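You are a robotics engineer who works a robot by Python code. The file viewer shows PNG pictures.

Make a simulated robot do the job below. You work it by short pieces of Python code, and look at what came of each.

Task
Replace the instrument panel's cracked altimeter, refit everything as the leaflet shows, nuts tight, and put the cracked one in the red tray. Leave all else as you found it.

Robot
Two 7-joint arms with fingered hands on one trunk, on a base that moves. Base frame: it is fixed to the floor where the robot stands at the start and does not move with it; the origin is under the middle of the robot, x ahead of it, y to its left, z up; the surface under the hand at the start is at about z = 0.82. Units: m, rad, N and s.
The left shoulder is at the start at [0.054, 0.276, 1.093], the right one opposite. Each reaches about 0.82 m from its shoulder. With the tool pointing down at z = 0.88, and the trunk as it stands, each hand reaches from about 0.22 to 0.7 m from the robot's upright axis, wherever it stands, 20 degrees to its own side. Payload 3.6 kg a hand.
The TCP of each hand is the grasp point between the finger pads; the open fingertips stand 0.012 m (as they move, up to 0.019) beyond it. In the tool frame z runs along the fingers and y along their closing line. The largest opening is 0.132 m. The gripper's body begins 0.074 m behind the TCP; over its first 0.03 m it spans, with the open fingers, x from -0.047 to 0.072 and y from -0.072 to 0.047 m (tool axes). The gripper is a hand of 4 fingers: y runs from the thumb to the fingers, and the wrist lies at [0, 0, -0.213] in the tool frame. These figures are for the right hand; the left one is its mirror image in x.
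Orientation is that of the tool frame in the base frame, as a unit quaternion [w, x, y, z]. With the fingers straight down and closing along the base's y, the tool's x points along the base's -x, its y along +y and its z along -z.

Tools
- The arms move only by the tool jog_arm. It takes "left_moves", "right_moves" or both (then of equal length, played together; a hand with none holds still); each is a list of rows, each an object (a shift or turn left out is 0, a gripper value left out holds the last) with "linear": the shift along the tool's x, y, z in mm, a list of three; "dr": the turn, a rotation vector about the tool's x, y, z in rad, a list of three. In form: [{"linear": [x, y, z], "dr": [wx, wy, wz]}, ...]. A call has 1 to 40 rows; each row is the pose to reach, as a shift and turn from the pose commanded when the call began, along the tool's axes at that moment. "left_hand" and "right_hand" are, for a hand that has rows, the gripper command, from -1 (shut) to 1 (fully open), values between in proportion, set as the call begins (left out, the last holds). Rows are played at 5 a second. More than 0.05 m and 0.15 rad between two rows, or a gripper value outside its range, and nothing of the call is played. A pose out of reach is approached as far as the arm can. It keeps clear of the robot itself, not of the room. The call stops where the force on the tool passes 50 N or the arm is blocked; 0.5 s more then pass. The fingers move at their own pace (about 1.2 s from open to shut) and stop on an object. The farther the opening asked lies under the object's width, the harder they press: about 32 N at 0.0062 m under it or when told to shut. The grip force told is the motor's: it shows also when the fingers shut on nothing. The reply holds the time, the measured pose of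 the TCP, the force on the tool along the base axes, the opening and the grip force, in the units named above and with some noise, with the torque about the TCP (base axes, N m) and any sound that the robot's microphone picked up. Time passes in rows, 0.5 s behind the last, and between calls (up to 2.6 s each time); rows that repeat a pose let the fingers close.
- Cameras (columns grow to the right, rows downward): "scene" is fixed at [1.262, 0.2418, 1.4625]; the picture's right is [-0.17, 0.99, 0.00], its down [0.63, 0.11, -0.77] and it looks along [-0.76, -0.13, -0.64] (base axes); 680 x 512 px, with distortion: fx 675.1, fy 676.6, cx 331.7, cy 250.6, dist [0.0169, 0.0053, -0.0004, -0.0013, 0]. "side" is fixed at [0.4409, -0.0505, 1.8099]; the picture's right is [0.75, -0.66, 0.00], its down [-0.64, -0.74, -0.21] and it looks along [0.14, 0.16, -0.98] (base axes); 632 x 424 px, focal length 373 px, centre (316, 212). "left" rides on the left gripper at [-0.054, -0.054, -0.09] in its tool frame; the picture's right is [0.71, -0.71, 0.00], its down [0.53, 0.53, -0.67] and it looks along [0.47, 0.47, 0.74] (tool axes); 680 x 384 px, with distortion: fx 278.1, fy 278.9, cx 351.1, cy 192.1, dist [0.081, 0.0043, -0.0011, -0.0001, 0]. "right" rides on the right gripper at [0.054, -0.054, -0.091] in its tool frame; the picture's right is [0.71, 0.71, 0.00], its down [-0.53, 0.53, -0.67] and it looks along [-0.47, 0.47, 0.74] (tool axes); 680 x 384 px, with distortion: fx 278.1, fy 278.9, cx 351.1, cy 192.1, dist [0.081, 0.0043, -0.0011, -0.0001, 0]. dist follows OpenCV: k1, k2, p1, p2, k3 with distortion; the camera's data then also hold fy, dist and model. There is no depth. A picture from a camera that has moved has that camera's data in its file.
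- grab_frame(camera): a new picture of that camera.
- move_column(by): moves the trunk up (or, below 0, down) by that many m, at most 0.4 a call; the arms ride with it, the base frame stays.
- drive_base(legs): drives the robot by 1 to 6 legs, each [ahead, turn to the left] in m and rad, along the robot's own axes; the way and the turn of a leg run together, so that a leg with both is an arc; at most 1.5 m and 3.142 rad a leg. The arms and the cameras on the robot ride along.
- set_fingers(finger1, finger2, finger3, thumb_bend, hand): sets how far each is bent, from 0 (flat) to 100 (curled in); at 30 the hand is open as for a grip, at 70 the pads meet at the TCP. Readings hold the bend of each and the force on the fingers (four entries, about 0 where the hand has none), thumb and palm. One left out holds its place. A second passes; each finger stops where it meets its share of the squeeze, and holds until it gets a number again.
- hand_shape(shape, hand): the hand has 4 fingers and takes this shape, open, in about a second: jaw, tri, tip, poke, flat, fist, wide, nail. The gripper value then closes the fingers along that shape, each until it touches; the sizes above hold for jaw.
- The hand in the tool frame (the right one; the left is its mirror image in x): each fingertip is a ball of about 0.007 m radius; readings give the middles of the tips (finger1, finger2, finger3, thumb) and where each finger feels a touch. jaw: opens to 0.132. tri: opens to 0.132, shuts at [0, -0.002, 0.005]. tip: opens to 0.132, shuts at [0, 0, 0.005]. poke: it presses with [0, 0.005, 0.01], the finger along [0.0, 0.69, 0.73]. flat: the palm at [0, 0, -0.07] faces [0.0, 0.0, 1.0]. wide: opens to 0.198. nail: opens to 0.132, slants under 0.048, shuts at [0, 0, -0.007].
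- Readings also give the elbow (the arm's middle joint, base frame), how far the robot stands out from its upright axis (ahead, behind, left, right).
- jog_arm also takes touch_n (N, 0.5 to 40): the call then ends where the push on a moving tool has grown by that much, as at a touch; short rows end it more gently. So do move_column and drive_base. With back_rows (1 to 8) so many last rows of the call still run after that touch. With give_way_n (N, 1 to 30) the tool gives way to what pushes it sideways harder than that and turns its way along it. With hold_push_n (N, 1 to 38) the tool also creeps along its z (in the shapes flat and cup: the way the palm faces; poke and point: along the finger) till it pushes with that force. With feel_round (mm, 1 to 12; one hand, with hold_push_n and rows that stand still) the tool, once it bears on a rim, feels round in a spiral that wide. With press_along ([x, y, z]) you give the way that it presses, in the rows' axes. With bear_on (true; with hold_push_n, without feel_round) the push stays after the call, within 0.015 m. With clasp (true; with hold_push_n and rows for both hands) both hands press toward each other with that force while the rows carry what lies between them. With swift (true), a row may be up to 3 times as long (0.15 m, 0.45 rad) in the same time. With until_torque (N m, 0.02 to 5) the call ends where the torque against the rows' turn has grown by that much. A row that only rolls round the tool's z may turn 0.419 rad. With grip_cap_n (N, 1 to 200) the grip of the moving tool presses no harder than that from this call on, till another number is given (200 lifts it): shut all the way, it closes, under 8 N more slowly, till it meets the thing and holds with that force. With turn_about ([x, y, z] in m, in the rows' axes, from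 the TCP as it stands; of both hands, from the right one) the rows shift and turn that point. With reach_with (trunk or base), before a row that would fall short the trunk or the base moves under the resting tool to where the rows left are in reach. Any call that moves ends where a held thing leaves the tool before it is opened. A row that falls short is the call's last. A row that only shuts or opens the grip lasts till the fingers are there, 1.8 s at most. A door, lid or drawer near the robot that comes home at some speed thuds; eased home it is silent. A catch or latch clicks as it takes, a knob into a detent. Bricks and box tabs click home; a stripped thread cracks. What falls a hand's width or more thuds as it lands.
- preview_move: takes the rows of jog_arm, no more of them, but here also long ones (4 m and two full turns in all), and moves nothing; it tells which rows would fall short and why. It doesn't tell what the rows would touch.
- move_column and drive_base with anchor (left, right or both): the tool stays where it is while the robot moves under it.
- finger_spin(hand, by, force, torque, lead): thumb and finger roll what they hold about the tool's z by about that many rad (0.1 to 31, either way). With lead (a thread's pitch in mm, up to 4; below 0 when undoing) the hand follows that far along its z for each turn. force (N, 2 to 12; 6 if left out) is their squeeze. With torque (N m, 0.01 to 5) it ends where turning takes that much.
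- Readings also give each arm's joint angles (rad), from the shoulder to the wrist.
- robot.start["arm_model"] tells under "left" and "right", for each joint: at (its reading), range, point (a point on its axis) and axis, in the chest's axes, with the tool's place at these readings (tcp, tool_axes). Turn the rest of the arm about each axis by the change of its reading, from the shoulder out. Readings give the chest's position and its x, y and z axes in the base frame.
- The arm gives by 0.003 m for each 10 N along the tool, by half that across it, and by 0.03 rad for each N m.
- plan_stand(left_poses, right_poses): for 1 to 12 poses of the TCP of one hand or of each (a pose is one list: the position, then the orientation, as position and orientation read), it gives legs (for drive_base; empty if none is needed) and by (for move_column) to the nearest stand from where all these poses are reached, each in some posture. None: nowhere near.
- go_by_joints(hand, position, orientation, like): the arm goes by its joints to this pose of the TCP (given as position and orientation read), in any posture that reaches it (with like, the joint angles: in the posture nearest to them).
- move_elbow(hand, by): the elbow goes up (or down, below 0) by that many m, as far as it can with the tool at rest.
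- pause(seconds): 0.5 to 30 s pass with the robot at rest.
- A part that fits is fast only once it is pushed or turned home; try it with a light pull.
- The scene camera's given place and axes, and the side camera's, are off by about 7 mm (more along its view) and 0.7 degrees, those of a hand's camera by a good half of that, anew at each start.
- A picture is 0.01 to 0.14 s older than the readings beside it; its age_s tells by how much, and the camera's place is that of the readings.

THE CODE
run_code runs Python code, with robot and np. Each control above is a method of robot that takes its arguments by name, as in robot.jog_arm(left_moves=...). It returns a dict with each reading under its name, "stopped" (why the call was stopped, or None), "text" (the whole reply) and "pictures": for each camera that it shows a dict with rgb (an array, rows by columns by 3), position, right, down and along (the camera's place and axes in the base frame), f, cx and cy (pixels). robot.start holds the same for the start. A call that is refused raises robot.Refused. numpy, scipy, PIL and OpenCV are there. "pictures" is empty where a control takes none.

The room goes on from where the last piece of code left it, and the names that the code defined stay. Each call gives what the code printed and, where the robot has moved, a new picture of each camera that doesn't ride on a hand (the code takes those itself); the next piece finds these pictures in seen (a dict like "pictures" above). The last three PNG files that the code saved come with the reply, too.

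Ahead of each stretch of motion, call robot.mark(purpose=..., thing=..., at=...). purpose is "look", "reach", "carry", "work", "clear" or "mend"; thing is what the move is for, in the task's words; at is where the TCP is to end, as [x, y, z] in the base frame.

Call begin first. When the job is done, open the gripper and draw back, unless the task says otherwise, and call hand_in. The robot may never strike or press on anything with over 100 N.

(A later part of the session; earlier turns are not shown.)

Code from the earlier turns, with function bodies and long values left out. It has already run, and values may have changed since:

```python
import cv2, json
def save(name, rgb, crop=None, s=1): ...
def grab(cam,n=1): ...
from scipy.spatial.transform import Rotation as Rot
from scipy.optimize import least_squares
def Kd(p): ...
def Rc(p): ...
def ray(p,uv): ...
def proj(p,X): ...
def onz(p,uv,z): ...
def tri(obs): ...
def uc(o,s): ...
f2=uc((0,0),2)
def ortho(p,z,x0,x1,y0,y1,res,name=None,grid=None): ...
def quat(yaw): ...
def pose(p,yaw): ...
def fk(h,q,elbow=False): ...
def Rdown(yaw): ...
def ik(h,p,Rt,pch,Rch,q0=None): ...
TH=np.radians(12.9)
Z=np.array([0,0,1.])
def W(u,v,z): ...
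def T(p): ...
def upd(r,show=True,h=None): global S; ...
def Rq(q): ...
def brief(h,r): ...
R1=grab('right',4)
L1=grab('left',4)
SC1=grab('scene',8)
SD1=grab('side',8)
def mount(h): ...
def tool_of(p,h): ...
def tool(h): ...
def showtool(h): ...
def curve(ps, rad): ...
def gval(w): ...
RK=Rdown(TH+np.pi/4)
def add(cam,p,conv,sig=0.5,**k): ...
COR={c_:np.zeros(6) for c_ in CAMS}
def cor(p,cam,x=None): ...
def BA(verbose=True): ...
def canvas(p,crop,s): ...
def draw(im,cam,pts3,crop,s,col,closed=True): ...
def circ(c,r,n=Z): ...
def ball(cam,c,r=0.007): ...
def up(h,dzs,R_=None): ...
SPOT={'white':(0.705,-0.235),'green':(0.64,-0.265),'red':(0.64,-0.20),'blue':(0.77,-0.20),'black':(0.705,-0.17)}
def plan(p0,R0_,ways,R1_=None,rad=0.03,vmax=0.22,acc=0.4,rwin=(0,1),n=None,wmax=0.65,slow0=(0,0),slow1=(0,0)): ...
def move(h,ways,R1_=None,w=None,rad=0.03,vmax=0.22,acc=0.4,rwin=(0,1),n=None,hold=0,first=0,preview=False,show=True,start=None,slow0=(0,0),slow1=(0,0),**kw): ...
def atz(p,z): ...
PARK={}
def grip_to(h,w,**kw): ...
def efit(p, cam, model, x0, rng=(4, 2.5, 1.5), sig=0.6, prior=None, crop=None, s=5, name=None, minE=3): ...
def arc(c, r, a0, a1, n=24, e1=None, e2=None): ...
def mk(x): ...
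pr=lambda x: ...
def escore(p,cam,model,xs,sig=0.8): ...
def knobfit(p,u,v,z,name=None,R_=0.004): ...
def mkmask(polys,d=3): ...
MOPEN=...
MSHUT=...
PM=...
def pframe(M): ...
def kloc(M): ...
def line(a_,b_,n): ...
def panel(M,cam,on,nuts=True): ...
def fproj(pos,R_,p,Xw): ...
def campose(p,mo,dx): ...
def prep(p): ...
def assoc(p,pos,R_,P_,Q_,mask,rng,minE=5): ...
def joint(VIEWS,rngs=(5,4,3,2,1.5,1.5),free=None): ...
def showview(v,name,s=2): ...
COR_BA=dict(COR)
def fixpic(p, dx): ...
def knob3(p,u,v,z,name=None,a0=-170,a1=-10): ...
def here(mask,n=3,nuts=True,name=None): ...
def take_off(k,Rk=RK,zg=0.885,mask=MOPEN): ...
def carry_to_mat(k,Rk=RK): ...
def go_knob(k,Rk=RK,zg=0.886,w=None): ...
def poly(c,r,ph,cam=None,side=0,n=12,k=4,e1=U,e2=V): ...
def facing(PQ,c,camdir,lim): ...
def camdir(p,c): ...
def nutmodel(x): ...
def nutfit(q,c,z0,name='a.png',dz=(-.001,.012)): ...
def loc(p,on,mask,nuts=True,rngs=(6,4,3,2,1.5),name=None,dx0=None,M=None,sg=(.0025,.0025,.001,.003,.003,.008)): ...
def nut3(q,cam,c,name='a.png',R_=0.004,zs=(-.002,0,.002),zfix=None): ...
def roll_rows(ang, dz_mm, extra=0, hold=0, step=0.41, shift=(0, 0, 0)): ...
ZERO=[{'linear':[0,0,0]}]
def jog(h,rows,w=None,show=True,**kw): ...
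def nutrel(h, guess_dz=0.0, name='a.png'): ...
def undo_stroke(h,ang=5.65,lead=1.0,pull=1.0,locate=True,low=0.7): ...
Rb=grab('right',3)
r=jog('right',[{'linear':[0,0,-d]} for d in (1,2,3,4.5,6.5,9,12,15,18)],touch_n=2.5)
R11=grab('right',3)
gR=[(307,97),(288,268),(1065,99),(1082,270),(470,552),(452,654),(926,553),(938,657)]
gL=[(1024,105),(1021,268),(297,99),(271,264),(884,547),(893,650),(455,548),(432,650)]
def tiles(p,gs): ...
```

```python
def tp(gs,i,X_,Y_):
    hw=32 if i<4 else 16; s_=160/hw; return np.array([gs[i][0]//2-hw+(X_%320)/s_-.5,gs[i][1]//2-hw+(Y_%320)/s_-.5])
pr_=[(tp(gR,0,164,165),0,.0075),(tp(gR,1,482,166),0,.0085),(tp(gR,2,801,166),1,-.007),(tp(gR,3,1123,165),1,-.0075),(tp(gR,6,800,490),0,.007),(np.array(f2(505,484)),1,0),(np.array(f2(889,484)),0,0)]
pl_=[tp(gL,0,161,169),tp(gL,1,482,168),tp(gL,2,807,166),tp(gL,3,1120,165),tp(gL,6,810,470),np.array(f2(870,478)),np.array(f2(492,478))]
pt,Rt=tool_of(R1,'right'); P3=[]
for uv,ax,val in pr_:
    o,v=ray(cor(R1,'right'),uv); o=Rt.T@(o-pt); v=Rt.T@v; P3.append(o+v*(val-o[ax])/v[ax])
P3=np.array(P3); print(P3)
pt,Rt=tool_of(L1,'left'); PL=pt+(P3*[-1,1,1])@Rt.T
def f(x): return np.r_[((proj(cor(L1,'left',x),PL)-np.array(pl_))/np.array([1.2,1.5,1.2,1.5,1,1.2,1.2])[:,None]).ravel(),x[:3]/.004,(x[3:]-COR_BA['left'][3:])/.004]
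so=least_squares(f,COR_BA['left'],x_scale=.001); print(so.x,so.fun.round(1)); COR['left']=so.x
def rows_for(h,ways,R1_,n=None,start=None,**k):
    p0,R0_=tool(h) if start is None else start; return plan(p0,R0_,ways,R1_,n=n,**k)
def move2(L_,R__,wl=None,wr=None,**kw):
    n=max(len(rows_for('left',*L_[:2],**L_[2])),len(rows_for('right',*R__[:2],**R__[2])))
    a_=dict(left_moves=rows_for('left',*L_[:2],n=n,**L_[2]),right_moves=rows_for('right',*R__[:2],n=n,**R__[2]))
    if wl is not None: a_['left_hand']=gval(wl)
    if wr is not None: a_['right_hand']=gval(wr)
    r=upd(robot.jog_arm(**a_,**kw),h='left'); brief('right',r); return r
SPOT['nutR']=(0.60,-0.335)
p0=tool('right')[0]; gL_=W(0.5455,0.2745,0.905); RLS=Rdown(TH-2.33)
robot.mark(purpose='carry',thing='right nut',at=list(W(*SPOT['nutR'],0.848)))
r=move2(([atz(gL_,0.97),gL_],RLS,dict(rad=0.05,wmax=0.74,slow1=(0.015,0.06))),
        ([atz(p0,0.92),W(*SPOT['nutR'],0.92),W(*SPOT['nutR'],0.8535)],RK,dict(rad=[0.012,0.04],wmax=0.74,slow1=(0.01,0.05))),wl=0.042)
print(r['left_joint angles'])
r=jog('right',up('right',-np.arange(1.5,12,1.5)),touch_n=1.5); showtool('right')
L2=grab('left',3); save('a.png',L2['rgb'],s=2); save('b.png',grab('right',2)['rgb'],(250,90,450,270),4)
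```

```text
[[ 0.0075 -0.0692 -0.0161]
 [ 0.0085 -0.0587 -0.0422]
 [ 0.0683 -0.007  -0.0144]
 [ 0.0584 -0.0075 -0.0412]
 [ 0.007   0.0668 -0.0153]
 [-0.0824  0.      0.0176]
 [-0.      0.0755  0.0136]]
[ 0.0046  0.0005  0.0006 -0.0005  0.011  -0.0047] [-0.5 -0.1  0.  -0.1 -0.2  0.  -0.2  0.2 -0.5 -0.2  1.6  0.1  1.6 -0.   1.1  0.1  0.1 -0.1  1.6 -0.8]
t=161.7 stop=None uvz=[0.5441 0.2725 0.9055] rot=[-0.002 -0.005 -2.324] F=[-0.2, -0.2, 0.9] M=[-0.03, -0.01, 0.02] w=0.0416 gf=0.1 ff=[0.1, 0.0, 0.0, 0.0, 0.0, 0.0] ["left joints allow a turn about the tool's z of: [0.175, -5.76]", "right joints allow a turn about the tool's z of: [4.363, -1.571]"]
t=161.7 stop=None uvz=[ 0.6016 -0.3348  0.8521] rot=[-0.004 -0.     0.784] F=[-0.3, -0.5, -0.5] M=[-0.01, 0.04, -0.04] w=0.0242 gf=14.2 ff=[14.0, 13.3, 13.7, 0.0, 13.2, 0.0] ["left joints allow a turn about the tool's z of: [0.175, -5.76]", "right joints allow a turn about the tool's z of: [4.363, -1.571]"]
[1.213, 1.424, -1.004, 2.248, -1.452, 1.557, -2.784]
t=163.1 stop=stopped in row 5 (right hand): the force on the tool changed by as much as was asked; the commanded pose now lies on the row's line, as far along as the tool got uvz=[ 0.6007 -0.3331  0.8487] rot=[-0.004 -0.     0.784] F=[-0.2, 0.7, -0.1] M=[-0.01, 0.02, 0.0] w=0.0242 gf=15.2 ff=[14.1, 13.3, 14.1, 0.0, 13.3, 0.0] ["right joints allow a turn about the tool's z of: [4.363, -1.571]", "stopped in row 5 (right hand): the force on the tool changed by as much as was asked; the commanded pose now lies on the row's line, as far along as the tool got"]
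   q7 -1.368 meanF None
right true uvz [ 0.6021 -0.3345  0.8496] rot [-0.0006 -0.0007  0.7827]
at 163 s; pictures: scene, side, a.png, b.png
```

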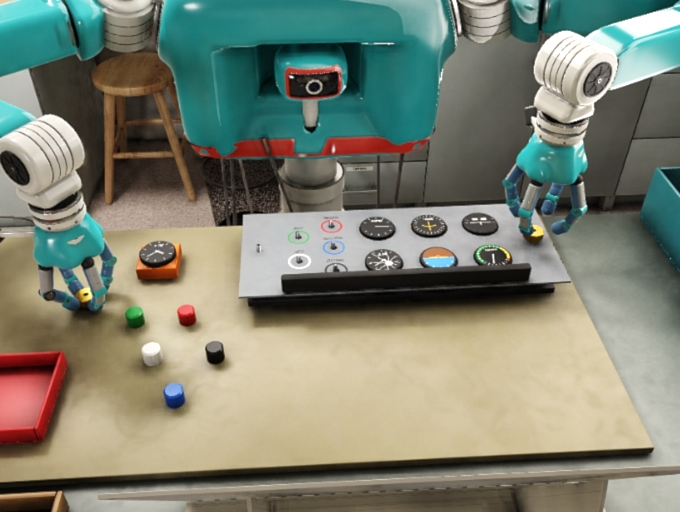

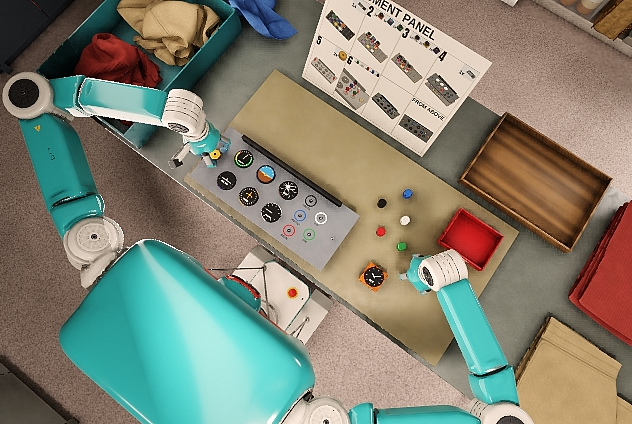

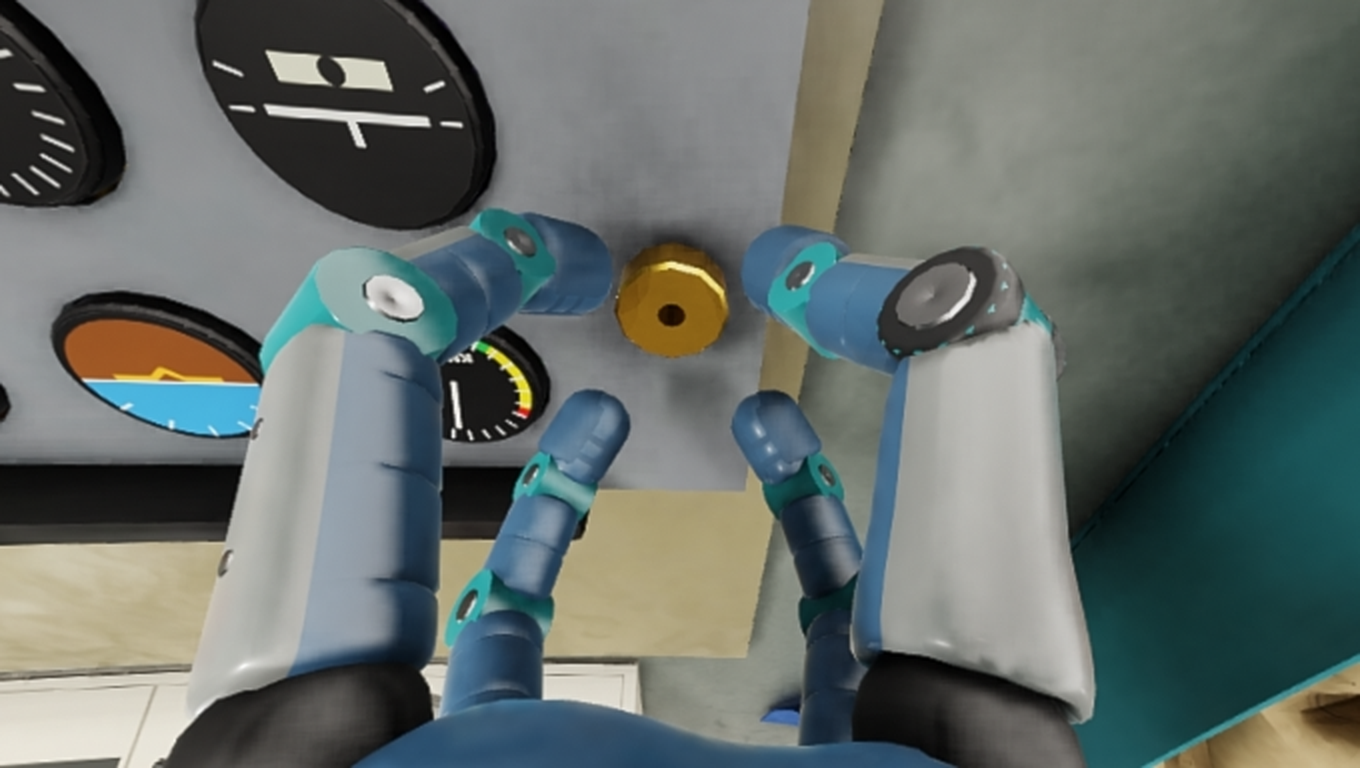

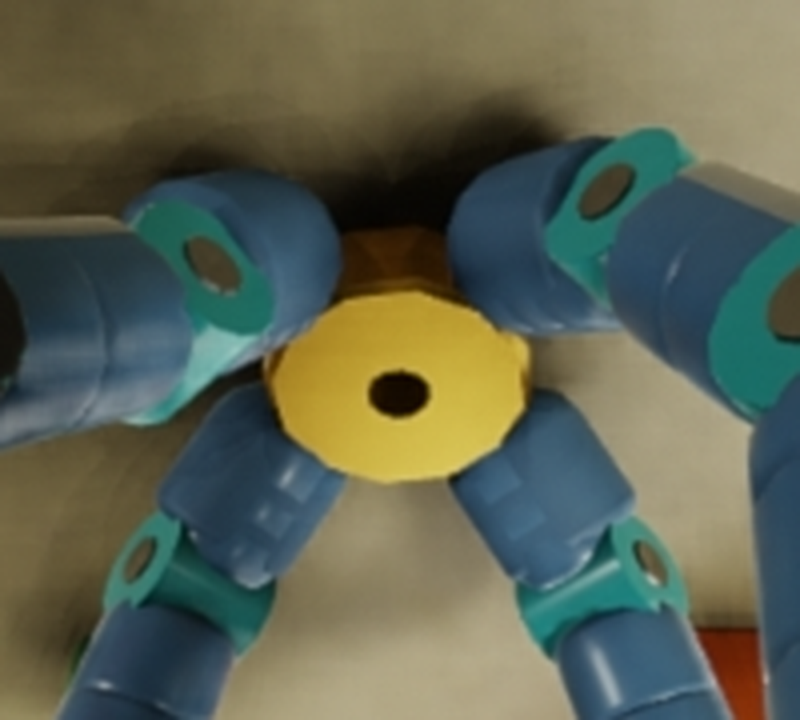

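```python
robot.mark(purpose='clear',thing='right nut',at=list(W(*SPOT['nutR'],0.85)))
jog('right',ZERO,w=0.04); PARK['nutR']=grab('right',3); pt,Rt=tool_of(PARK['nutR'],'right')
NPARK={'right':nut3(PARK['nutR'],'right',pt,name='b.png')}
L2=grab('left',3); pt,Rt=tool_of(L2,'left'); print(T(pt))
x=nut3(L2,'left',W(0.5455,0.2745,0.8843),R_=0.006)
g=W(*x[:3])+Z*0.0
robot.mark(purpose='reach',thing='left nut',at=list(g))
r=move('left',[g],RLS,vmax=0.04,acc=0.1,start=(pt,Rt),touch_n=4)
print(nutrel('left',name='c.png'))
```

```text
t=164.6 stop=None uvz=[ 0.6004 -0.3331  0.8482] rot=[-0.004 -0.     0.784] F=[0.6, -0.2, 0.7] M=[-0.03, -0.01, 0.01] w=0.0401 gf=0.1 ff=[0.1, 0.0, 0.1, 0.1, 0.0, 0.2] ["right joints allow a turn about the tool's z of: [4.363, -1.571]"]
   q7 -1.368 meanF [-0.18, 0.01, 0.24]
  nut [ 602.0586 -334.053   850.4879] phase 0.372 0.08
[0.5445 0.2739 0.9076]
  nut [546.9083 272.1491 885.5674] phase 0.018 0.21
t=166.3 stop=None uvz=[0.5454 0.2713 0.8839] rot=[-0.     0.003 -2.329] F=[0.6, -0.4, 0.4] M=[0.01, 0.0, 0.0] w=0.0416 gf=0.1 ff=[0.0, 0.1, 0.0, 0.1, 0.0, 0.1] ["left joints allow a turn about the tool's z of: [0.175, -5.76]"]
left true uvz [0.5474 0.2727 0.8843] rot [ 0.0013  0.0018 -2.3305]
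  nut [547.6148 272.5848 885.2482] phase 0.525 0.15
(array([ 0.0759,  0.2186, -0.9873]), array([0.5476, 0.2726, 0.8852, 0.5255]))
at 166 s; pictures: scene, side, b.png, a.png, c.png
```

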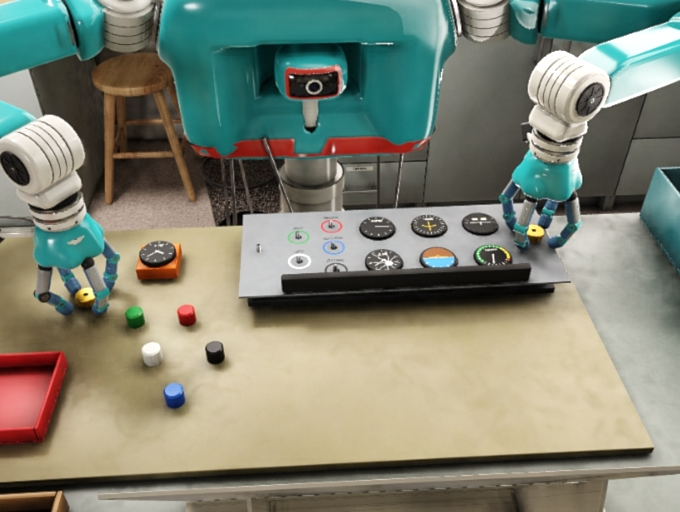

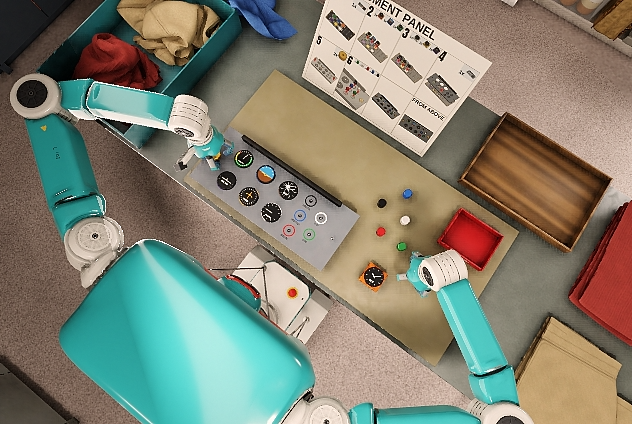

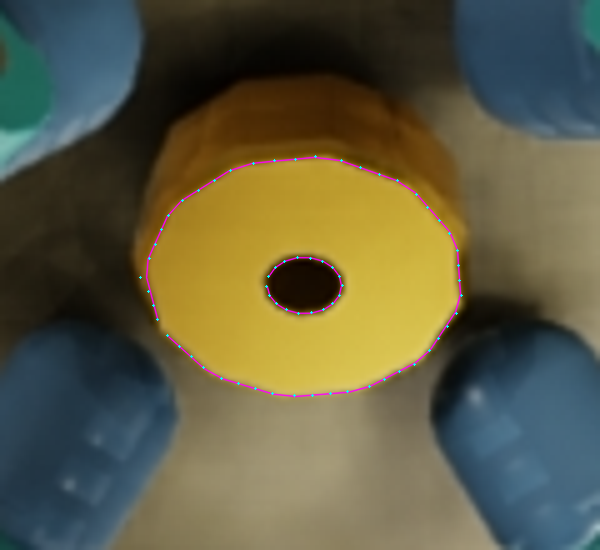

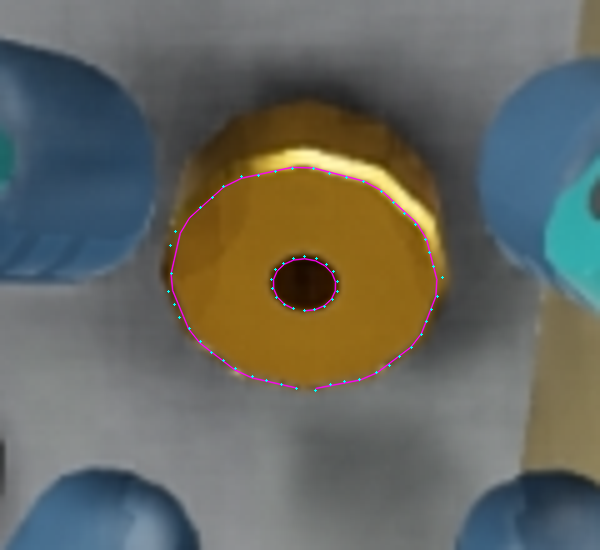

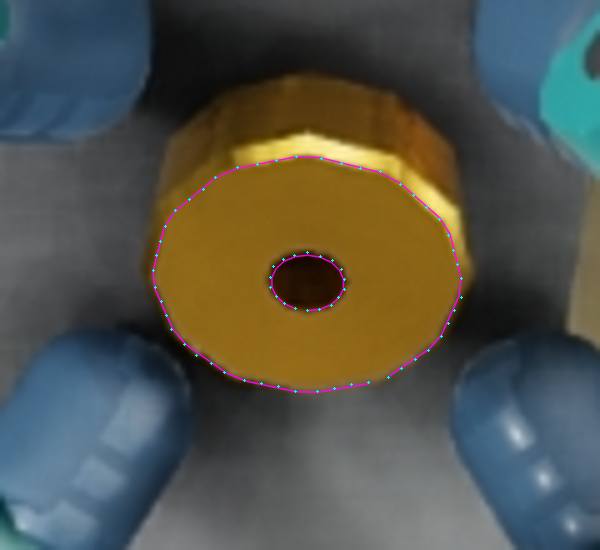

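```python
L3=grab('left',6)
robot.mark(purpose='work',thing='left nut',at=list(g+Z*0.004))
r=jog('left',ZERO,w=0,grip_cap_n=15); print(r.get('left_touch'))
r=jog('left',roll_rows(-5.65,-0.9),until_torque=0.5); print(r.get('left_touch'))
assert r['stopped'] is None
def undo_stroke(h,ang=5.65,lead=1.0,pull=1.0,low=0.7):
    jog(h,ZERO,w=0.036,show=False)
    d,x=nutrel(h); print('  nut in tool',d)
    sh=np.array([d[0],d[1],d[2]+low]); sh[:2]*=np.hypot(d[0],d[1])>0.7; sh[2]*=abs(sh[2])>0.5
    r=jog(h,roll_rows(ang,0,shift=sh),show=False); assert r['stopped'] is None,r['stopped']
    r=jog(h,ZERO+roll_rows(-ang,-lead*ang/6.283,extra=-pull,hold=3 if pull else 0),w=0,until_torque=0.4)
    assert r['stopped'] is None,r['stopped']
    return r
for i in range(2): r=undo_stroke('left',pull=0)
r=undo_stroke('left',pull=1.3)
```

```text
t=167.6 stop=None uvz=[0.5447 0.2728 0.8832] rot=[-0.003 -0.    -2.329] F=[-0.5, -1.2, -0.8] M=[-0.03, 0.01, 0.01] w=0.0231 gf=10.5 ff=[8.8, 8.3, 7.5, 0.1, 9.3, 0.0] ["left joints allow a turn about the tool's z of: [0.175, -5.76]"]
   q7 -2.779 meanF [-0.01, -0.13, 0.4]
[[-0.0138, -0.0007, 0.0045], [-0.0005, 0.0141, 0.0052], [0.0133, 0.0005, 0.0047], [0.0008, -0.0127, 0.0042]]
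t=171.1 stop=None uvz=[0.5459 0.2724 0.8831] rot=[-0.006 -0.004 -2.96 ] F=[-1.9, -1.4, -1.8] M=[-0.02, 0.05, -0.02] w=0.0222 gf=14.9 ff=[14.6, 13.7, 11.8, 0.1, 14.0, 0.0] ["left joints allow a turn about the tool's z of: [5.76, 0.0]"]
   q7 2.869 meanF None
[[-0.0136, 0.0, 0.0046], [0.0005, 0.0143, 0.0051], [0.013, -0.0003, 0.0051], [0.0, -0.0131, 0.0047]]
  nut [546.6277 271.3744 887.8566] phase -0.068 0.14
  nut in tool [-0.7085  0.7875 -1.4124]
t=180.0 stop=None uvz=[0.5452 0.2713 0.8844] rot=[-0.011 -0.01  -2.956] F=[-2.3, -0.4, -1.4] M=[-0.03, 0.06, -0.02] w=0.0237 gf=14.6 ff=[14.4, 13.3, 12.3, 0.0, 14.2, 0.0] ["left joints allow a turn about the tool's z of: [5.76, 0.0]"]
   q7 2.871 meanF None
  nut [547.5314 271.0642 887.9228] phase 0.22 0.28
  nut in tool [-0.2256 -0.6354 -0.9392]
t=189.1 stop=None uvz=[0.5453 0.2715 0.8865] rot=[-0.   -0.   -2.96] F=[1.5, 0.6, 0.9] M=[-0.01, -0.01, -0.03] w=0.0229 gf=10.3 ff=[10.4, 9.3, 9.9, 0.1, 9.2, 0.0] ["left joints allow a turn about the tool's z of: [5.76, 0.0]"]
   q7 2.875 meanF None
  nut [547.2119 271.6255 888.3404] phase 0.226 0.2
  nut in tool [ 0.9516  0.0755 -0.9656]
t=198.4 stop=None uvz=[0.5473 0.2708 0.8865] rot=[-0.006 -0.004 -2.958] F=[1.2, -2.6, -3.4] M=[0.0, -0.01, 0.0] w=0.0245 gf=15.4 ff=[15.6, 12.0, 12.1, 0.1, 15.8, 0.0] ["left joints allow a turn about the tool's z of: [5.76, 0.0]"]
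   q7 2.873 meanF [1.91, -3.32, -4.59]
at 198 s; pictures: scene, side, a.png
```

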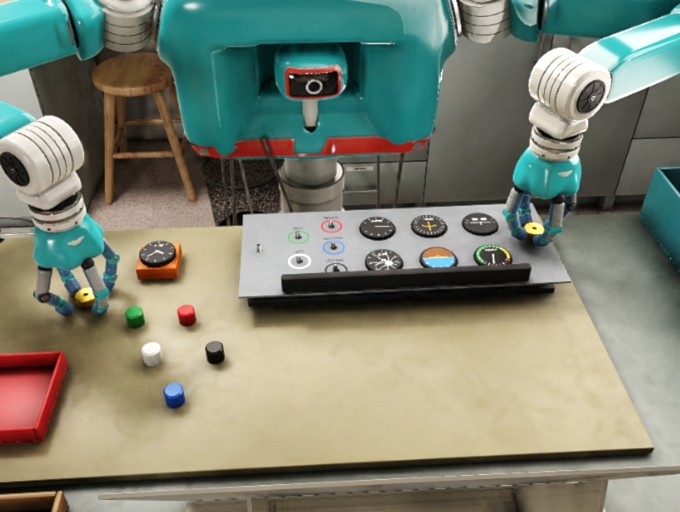

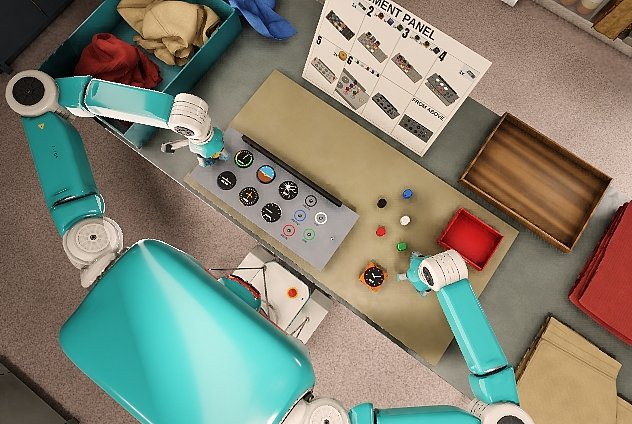

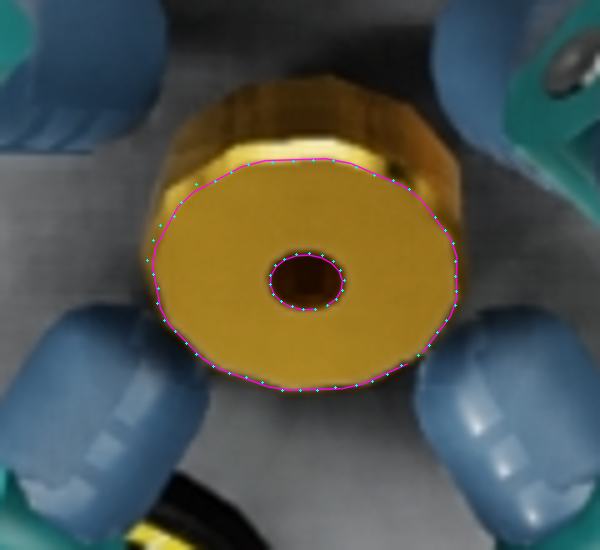

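```python
r=undo_stroke('left',pull=1.2)
if r['left_mean force'][2]>-1.5:
    r=jog('left',[{'linear':[0,0,-d]} for d in (1,2.5,4.5,7,10,13,16,18)],touch_n=2.5); showtool('left'); print(r.get('left_touch'))
L4=grab('left',3); save('a.png',L4['rgb'],s=2)
```

```text
nut [546.9803 272.1524 887.2256] phase 0.193 0.12
  nut in tool [ 0.0585 -1.0055 -1.6731]
t=207.8 stop=None uvz=[0.5469 0.273  0.8919] rot=[-0.003 -0.    -2.964] F=[0.9, -1.7, 0.0] M=[0.01, -0.03, -0.01] w=0.0211 gf=14.9 ff=[15.2, 15.3, 13.5, 0.0, 15.0, 0.0] ["left joints allow a turn about the tool's z of: [5.76, 0.0]"]
   q7 2.862 meanF [-0.25, -0.66, -0.61]
t=209.9 stop=None uvz=[0.5455 0.2717 0.9121] rot=[-0.003 -0.003 -2.966] F=[0.3, 0.8, -0.5] M=[-0.01, -0.04, -0.06] w=0.0211 gf=14.7 ff=[14.9, 15.2, 13.2, 0.0, 15.1, 0.0] ["left joints allow a turn about the tool's z of: [5.76, -0.175]"]
   q7 2.855 meanF None
left true uvz [0.5487 0.2722 0.9106] rot [ 0.0045 -0.0038 -2.9633]
[[-0.0147, 0.0005, 0.0053], [-0.0004, 0.0132, 0.0056], [0.0132, -0.0003, 0.005], [0.0008, -0.0139, 0.0045]]
at 210 s; pictures: scene, side, a.png
```

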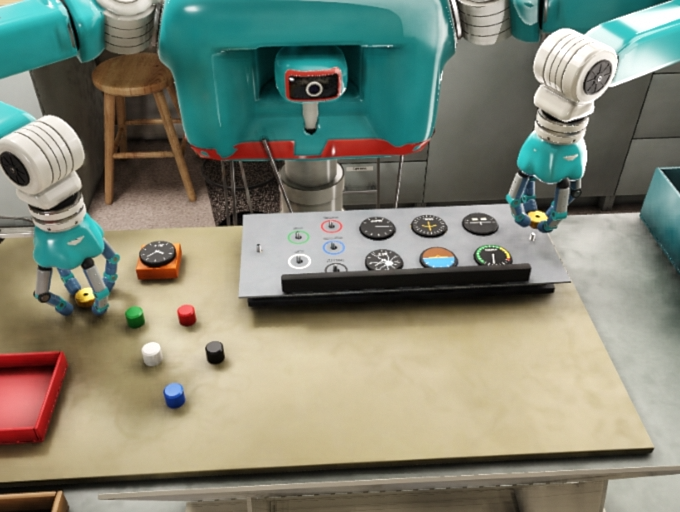

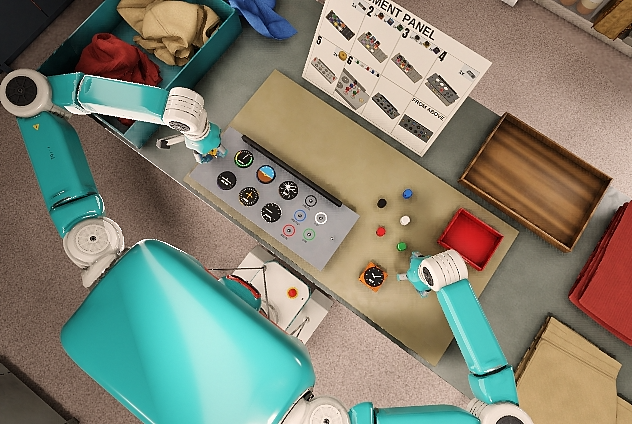

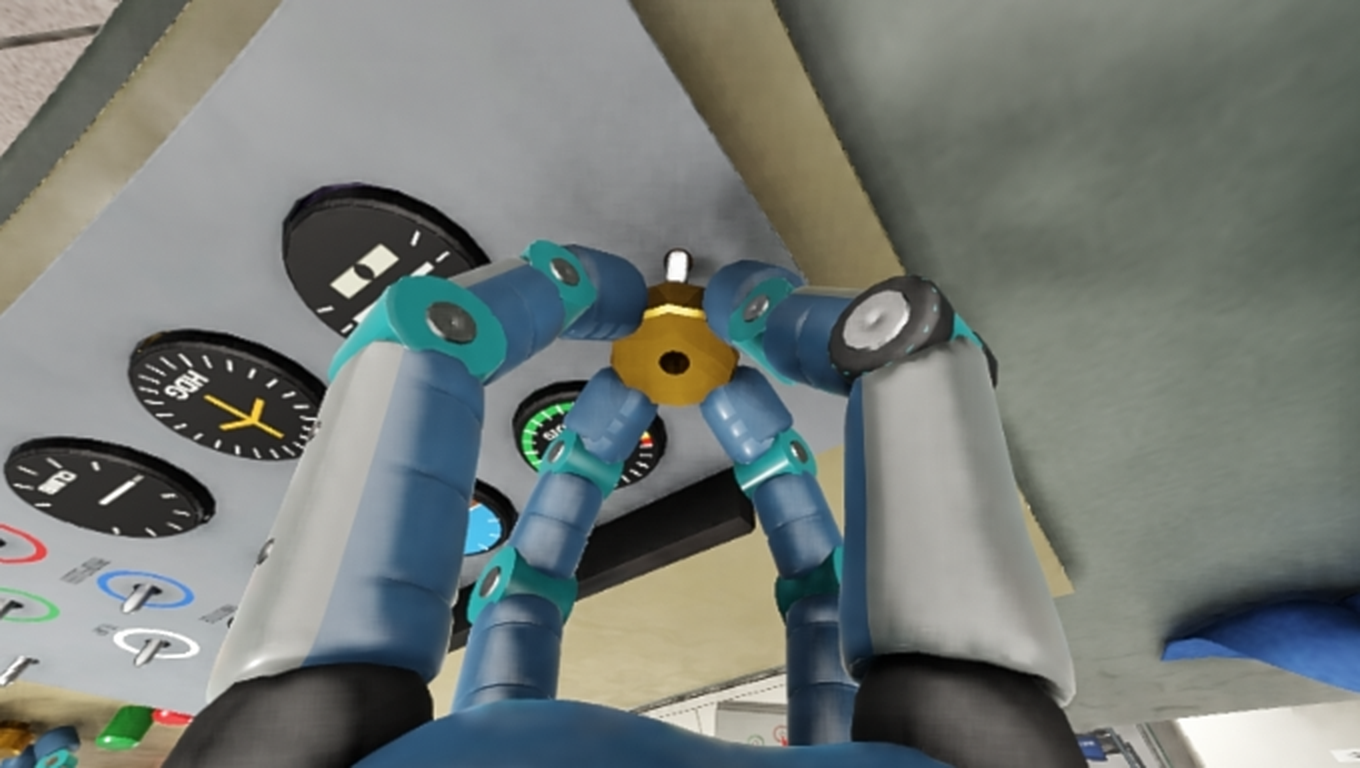

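```python
cL1=cor(L1,'left'); cS1=cor(SC1,'scene')
P_,e=tri([(cS1,(657,168)),(cL1,f2(617,557))]); print('bin top corner',T(P_),e)
P_,e=tri([(cS1,(640,217)),(cL1,f2(631,480))]); print('bin foot',T(P_),e)
print(T(onz(cor(SD1,'side'),(171,106),0.83)),T(onz(cor(SD1,'side'),(240,27),0.83)))
SPOT['nutL']=(0.55,0.368); RLN=Rdown(TH+np.radians(183))
p0=tool('left')[0]
robot.mark(purpose='carry',thing='left nut',at=list(W(*SPOT['nutL'],0.845)))
r=move('left',[W(*SPOT['nutL'],0.912),W(*SPOT['nutL'],0.851)],RLN,rad=0.035,slow1=(0.01,0.05))
r=jog('left',up('left',-np.arange(1.5,16,1.5)),touch_n=1.5); showtool('left')
save('a.png',grab('left',2)['rgb'],s=2)
```

```text
bin top corner [0.4343 0.4919 0.9052] [0.4, 0.4]
bin foot [0.4197 0.5036 0.8041] [2.3, 2.3]
[0.5905 0.4935 0.83  ] [0.9108 0.4959 0.83  ]
t=211.8 stop=None uvz=[0.5482 0.369  0.8512] rot=[-0.012 -0.001 -3.086] F=[-0.4, 0.2, 0.0] M=[0.0, 0.01, 0.0] w=0.021 gf=15.3 ff=[14.5, 14.3, 13.3, 0.1, 14.7, 0.0] ["left joints allow a turn about the tool's z of: [5.411, -0.524]"]
left true uvz [0.5487 0.3683 0.854 ] rot [-0.0114 -0.0022 -3.0872]
t=214.3 stop=stopped in row 10 (left hand): the force on the tool changed by as much as was asked; the commanded pose now lies on the row's line, as far along as the tool got uvz=[0.5475 0.3696 0.8393] rot=[-0.012 -0.001 -3.086] F=[0.2, 0.2, 0.7] M=[-0.01, 0.02, -0.05] w=0.021 gf=15.4 ff=[14.0, 14.7, 13.4, 0.1, 14.8, 0.0] ["left joints allow a turn about the tool's z of: [5.411, -0.524]", "stopped in row 10 (left hand): the force on the tool changed by as much as was asked; the commanded pose now lies on the row's line, as far along as the tool got"]
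   q7 2.412 meanF None
left true uvz [0.5476 0.3686 0.8415] rot [-0.0079 -0.0034 -3.0852]
at 214 s; pictures: scene, side, a.png
```

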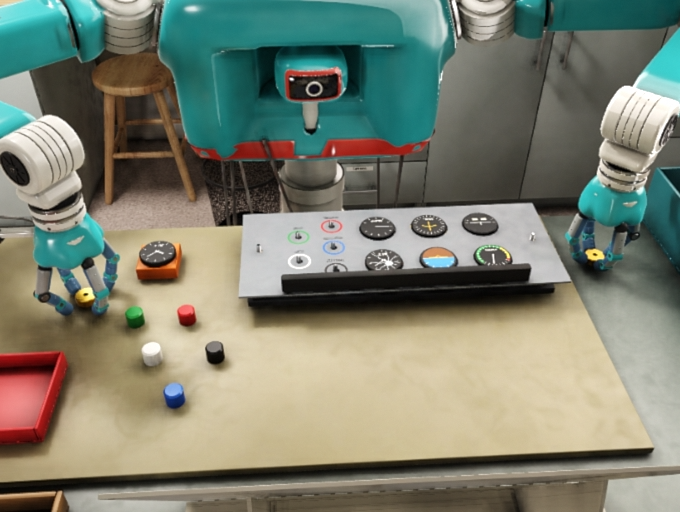

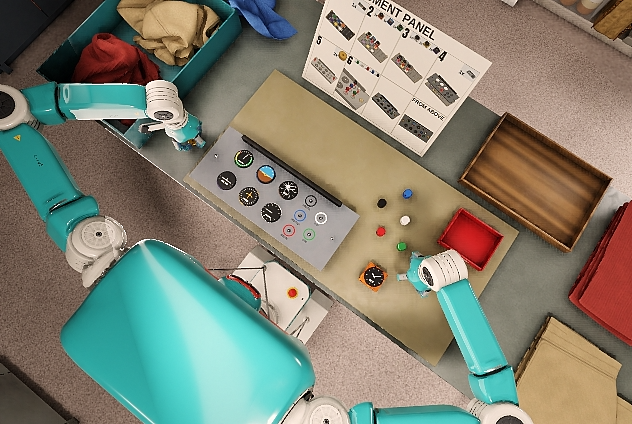

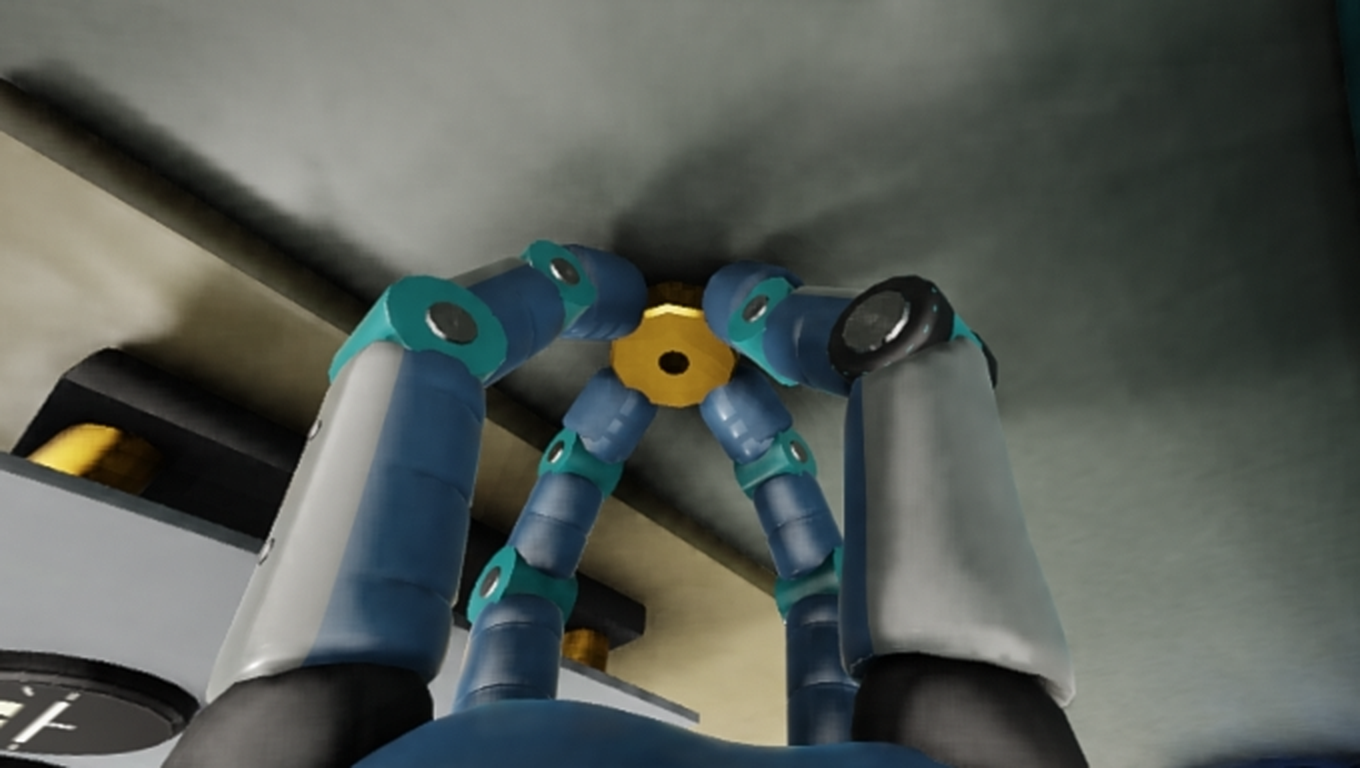

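```python
robot.mark(purpose='clear',thing='left nut',at=list(W(*SPOT['nutL'],0.842)))
jog('left',ZERO,w=0.04); PARK['nutL']=grab('left',3); pt,Rt=tool_of(PARK['nutL'],'left')
NPARK['left']=nut3(PARK['nutL'],'left',pt,name='b.png')
RB=Rdown(TH+np.pi/2); gB=W(0.6295,0.079,0.925)
robot.mark(purpose='reach',thing='face plate',at=list(atz(gB,0.885)))
r=move('left',[atz(pt,0.932),W(0.6,0.17,0.932),gB],RB,rad=[0.035,0.08],slow0=(0.012,0.08),rwin=(0.2,1),wmax=0.74)
r=upd(robot.set_fingers(finger1=0,finger3=0,finger2=61,thumb_bend=61,hand='left'),h='left'); print(r['left_fingertips'],r['left_bend'])
L5=grab('left',4); save('a.png',L5['rgb'],s=2)
```

```text
t=215.4 stop=None uvz=[0.5487 0.3697 0.8369] rot=[-0.012 -0.001 -3.086] F=[-0.2, 0.3, -0.7] M=[0.03, 0.01, 0.0] w=0.0397 gf=0.0 ff=[0.0, 0.1, 0.0, 0.0, 0.0, 0.1] ["left joints allow a turn about the tool's z of: [5.411, -0.524]"]
   q7 2.412 meanF [-0.24, -0.24, 0.75]
  nut [549.0154 368.0103 838.3733] phase 0.391 0.14
t=219.9 stop=None uvz=[0.626  0.0813 0.9242] rot=[ 0.003 -0.004  1.564] F=[0.4, 0.3, -1.1] M=[0.03, -0.01, -0.03] w=0.0398 gf=0.1 ff=[0.1, 0.0, 0.0, 0.0, 0.0, 0.0] ["left joints allow a turn about the tool's z of: [4.189, -1.571]"]
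left true uvz [0.6281 0.0798 0.9246] rot [ 0.0007 -0.0029  1.5613]
t=221.1 stop=None uvz=[0.6261 0.0814 0.9242] rot=[ 0.003 -0.004  1.564] F=[-0.1, -0.7, 0.8] M=[0.01, -0.02, -0.01] w=0.0457 gf=0.0 ff=[0.0, 0.0, 0.1, 0.0, 0.0, 0.1] []
[[-0.0565, -0.0005, 0.0076], [0.0001, 0.0219, 0.0052], [0.0561, 0.0003, 0.0078], [-0.0001, -0.0221, 0.0043]] [40.0, 61.0, 40.0, 61.0]
at 221 s; pictures: scene, side, b.png, a.png
```

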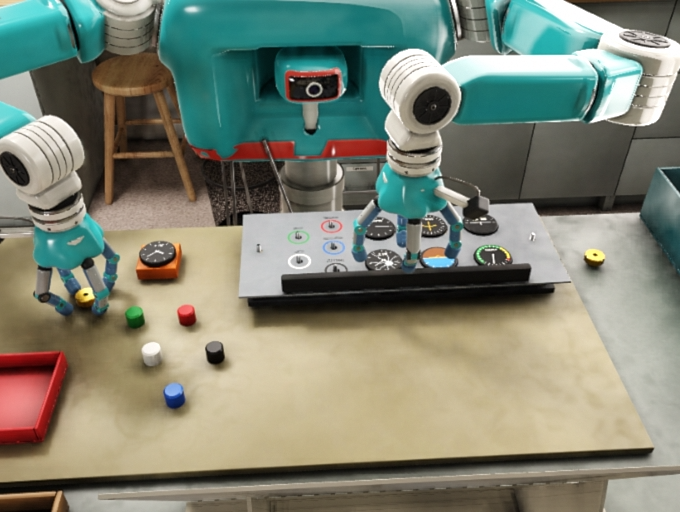

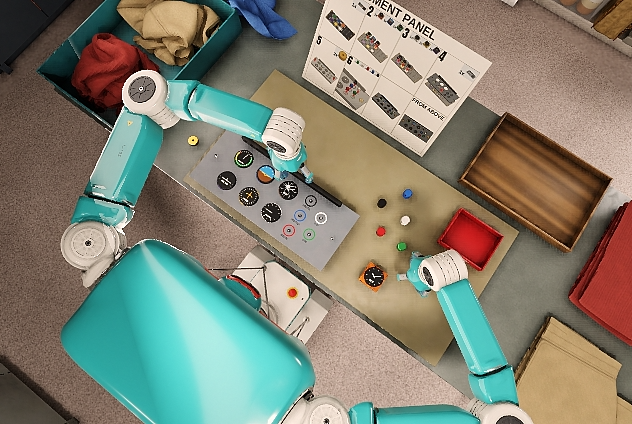

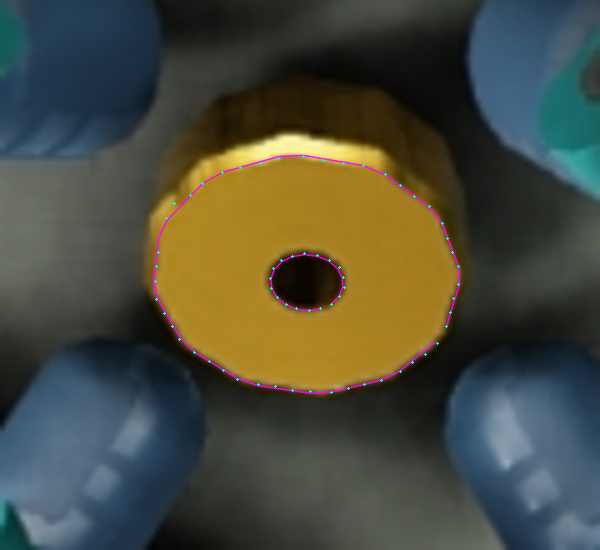

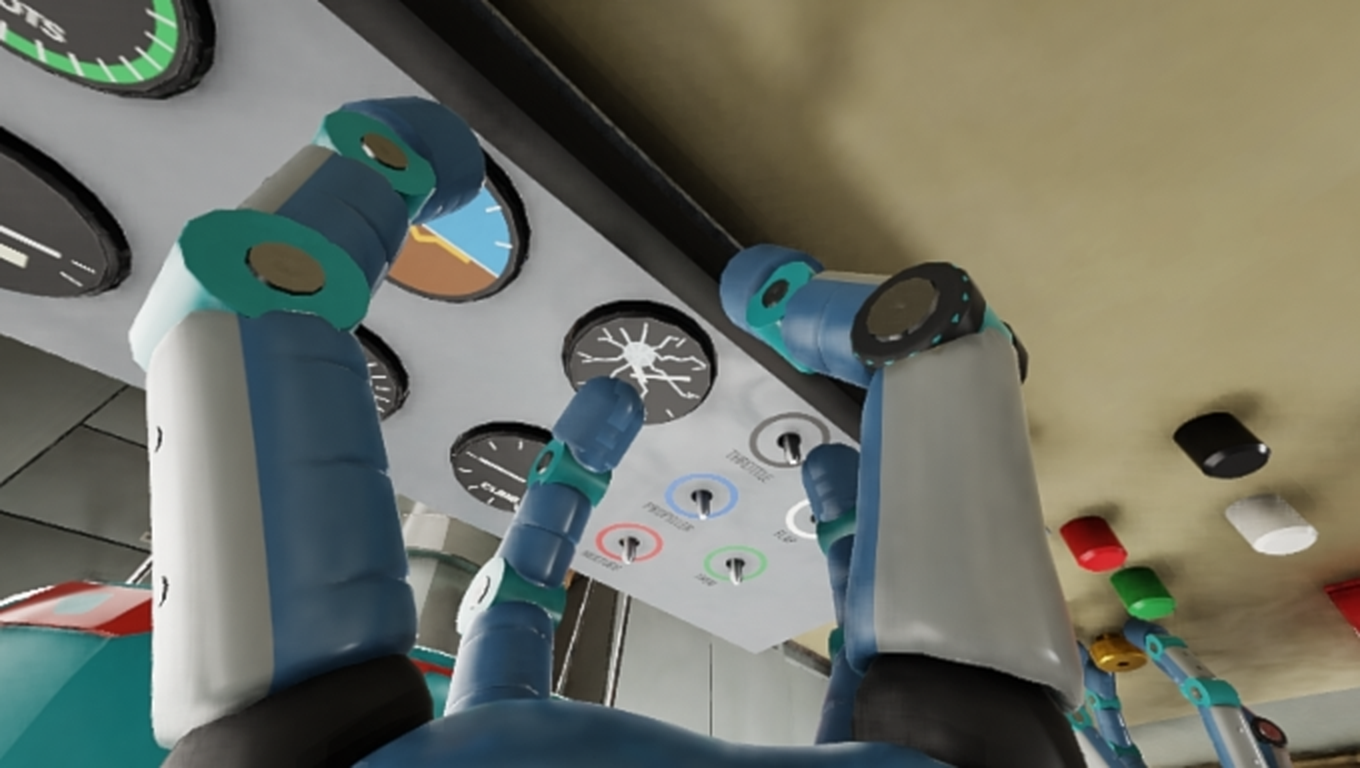

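```python
L5=grab('left',4); save('a.png',L5['rgb'],s=2); print(L5['position'])
```

```text
[0.6355 0.2822 1.0151]
at 221 s; pictures: a.png
```

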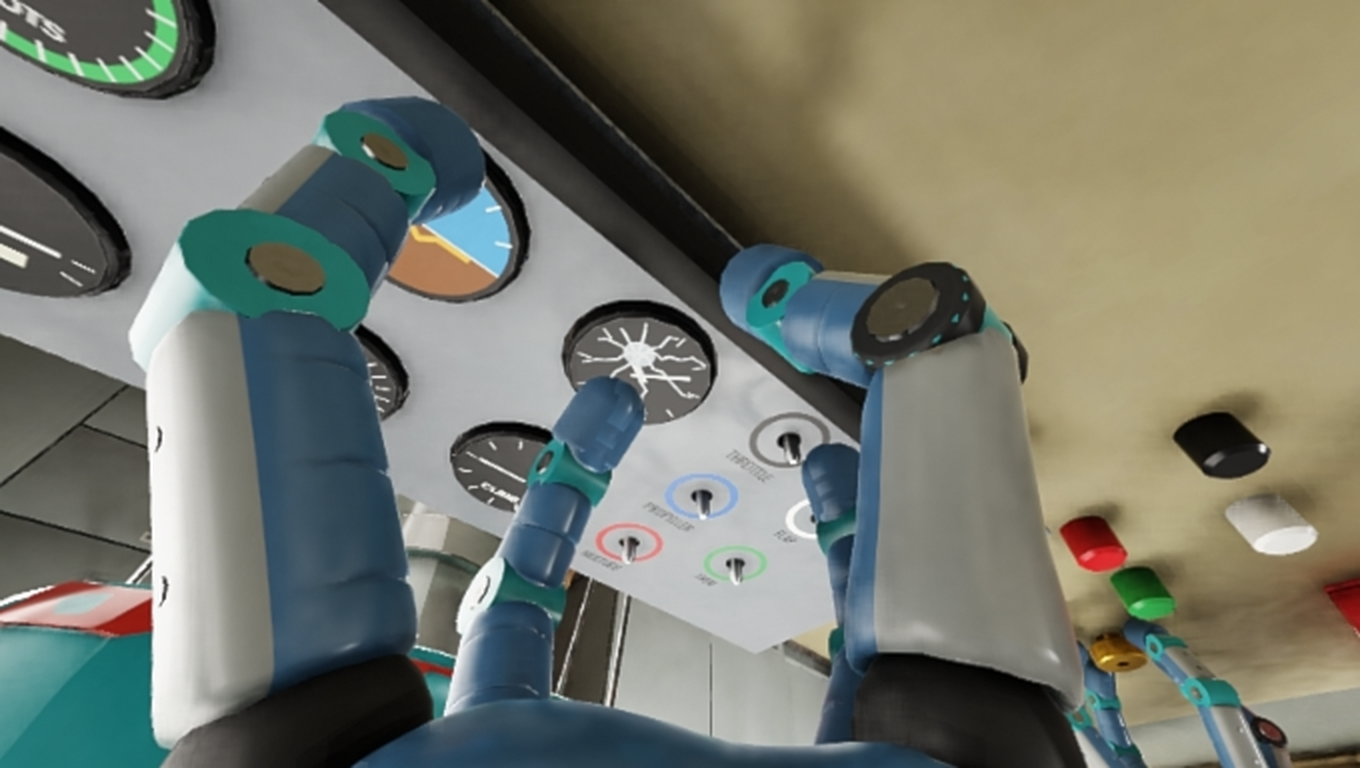

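```python
def campose(p,mo,dx):
    R_=Rc(p); pos=np.array(p['position'])+R_@mo[:3]; R_=R_@Rot.from_rotvec(mo[3:]).as_matrix()
    return pos+W(*dx[:3]),Rot.from_rotvec(W(*dx[3:])).as_matrix()@R_
def fixpic(p,dx,h='right'):
    q=dict(p); Rd=Rot.from_rotvec(W(*dx[3:])).as_matrix(); R_=Rc(p); o=R_@COR[h][:3]
    q['position']=np.array(p['position'])+o+W(*dx[:3])-Rd@o; q['right'],q['down'],q['along']=(Rd@R_).T; return q
def loc(p,on,mask,nuts=True,rngs=(6,4,3,2,1.5),name=None,dx0=None,M=None,sg=(.0025,.0025,.001,.003,.003,.008),h='right',model=None):
    dx=np.zeros(6) if dx0 is None else np.array(dx0,float); M=M or PM
    for rng in rngs:
        pos,R_=campose(p,COR[h],dx); P_,Q_=panel(M,pos,on,nuts) if model is None else model(pos); idx,E,nn=assoc(p,pos,R_,P_,Q_,mask,rng)
        def f(d):
            pos,R_=campose(p,COR[h],d); r_=((fproj(pos,R_,p,P_[idx])-E)*nn).sum(1)/(0.4 if rng<3.5 else 1.0)
            return np.r_[np.sign(r_)*np.sqrt(np.log1p(r_**2)),d/np.array(sg)]
        so=least_squares(f,dx,x_scale=0.001); dx=so.x
    if name:
        s=2; cv=canvas(p,(0,0,p['rgb'].shape[1],p['rgb'].shape[0]),s); pos,R_=campose(p,COR[h],dx)
        for e in fproj(pos,R_,p,P_[idx]): cv2.circle(cv,tuple(np.round((e+.5)*s).astype(int).tolist()),1,(255,0,255),-1)
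        save(name,cv)
    return fixpic(p,dx,h),dx,len(idx),float(np.median(np.abs(so.fun[:-6]))*.4)
ML5=mkmask([[(150,768),(130,340),(190,215),(340,100),(440,95),(490,180),(375,300),(420,640),(440,768)],[(450,768),(460,600),(550,430),(600,372),(650,400),(610,500),(560,620),(550,768)],[(720,260),(760,240),(940,258),(1030,340),(1090,768),(815,768),(800,460),(850,400),(720,310)],[(400,700),(900,700),(900,768),(400,768)]],2)
q,dx,n_,e=loc(L5,[],ML5,nuts=False,h='left',name='a.png',sg=(.003,.003,.002,.004,.004,.008)); stL=tool_of(q,'left'); print(T(stL[0])*1000,dx*1000,n_,e)
cq=cor(q,'left')
for uv in [(320,0),(600,225),(780,380)]: print('bar near top',T(onz(cq,f2(*uv),0.894)))
for uv in [(378,0),(640,232)]: print('bar far top',T(onz(cq,f2(*uv),0.894)))
for uv in [(478,0),(700,212)]: print('bar far foot',T(onz(cq,f2(*uv),0.8689)))
r=move('left',[W(0.6305,0.078,0.915)],RB,start=stL,n=4); print(r['left_fingertips'],r['left_bend'])
```

```text
[627.309   78.9467 924.0246] [ -0.0841  -2.0514  -0.5339   4.424    1.3847 -12.6078] 285 0.12025970363355086
bar near top [0.6257 0.1613 0.894 ]
bar near top [0.6272 0.1037 0.894 ]
bar near top [0.6256 0.0383 0.894 ]
bar far top [0.6329 0.1548 0.894 ]
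bar far top [0.6323 0.0961 0.894 ]
bar far foot [0.6369 0.1464 0.8689]
bar far foot [0.6372 0.0816 0.8689]
t=222.4 stop=None uvz=[0.6299 0.0785 0.915 ] rot=[-0.005  0.002  1.587] F=[0.0, 0.7, -0.5] M=[0.01, -0.02, 0.0] w=0.0796 gf=0.0 ff=[0.0, 0.1, 0.1, 0.0, 0.0, 0.0] ["left joints allow a turn about the tool's z of: [4.189, -1.571]"]
left true uvz [0.6313 0.0786 0.915 ] rot [-0.0049  0.0054  1.5852]
[[-0.0906, 0.0, -0.007], [0.0001, 0.0219, 0.0052], [0.0898, 0.0009, -0.0061], [-0.0001, -0.0221, 0.0043]] [11.0, 61.0, 13.0, 61.0]
at 222 s; pictures: scene, side, a.png
```

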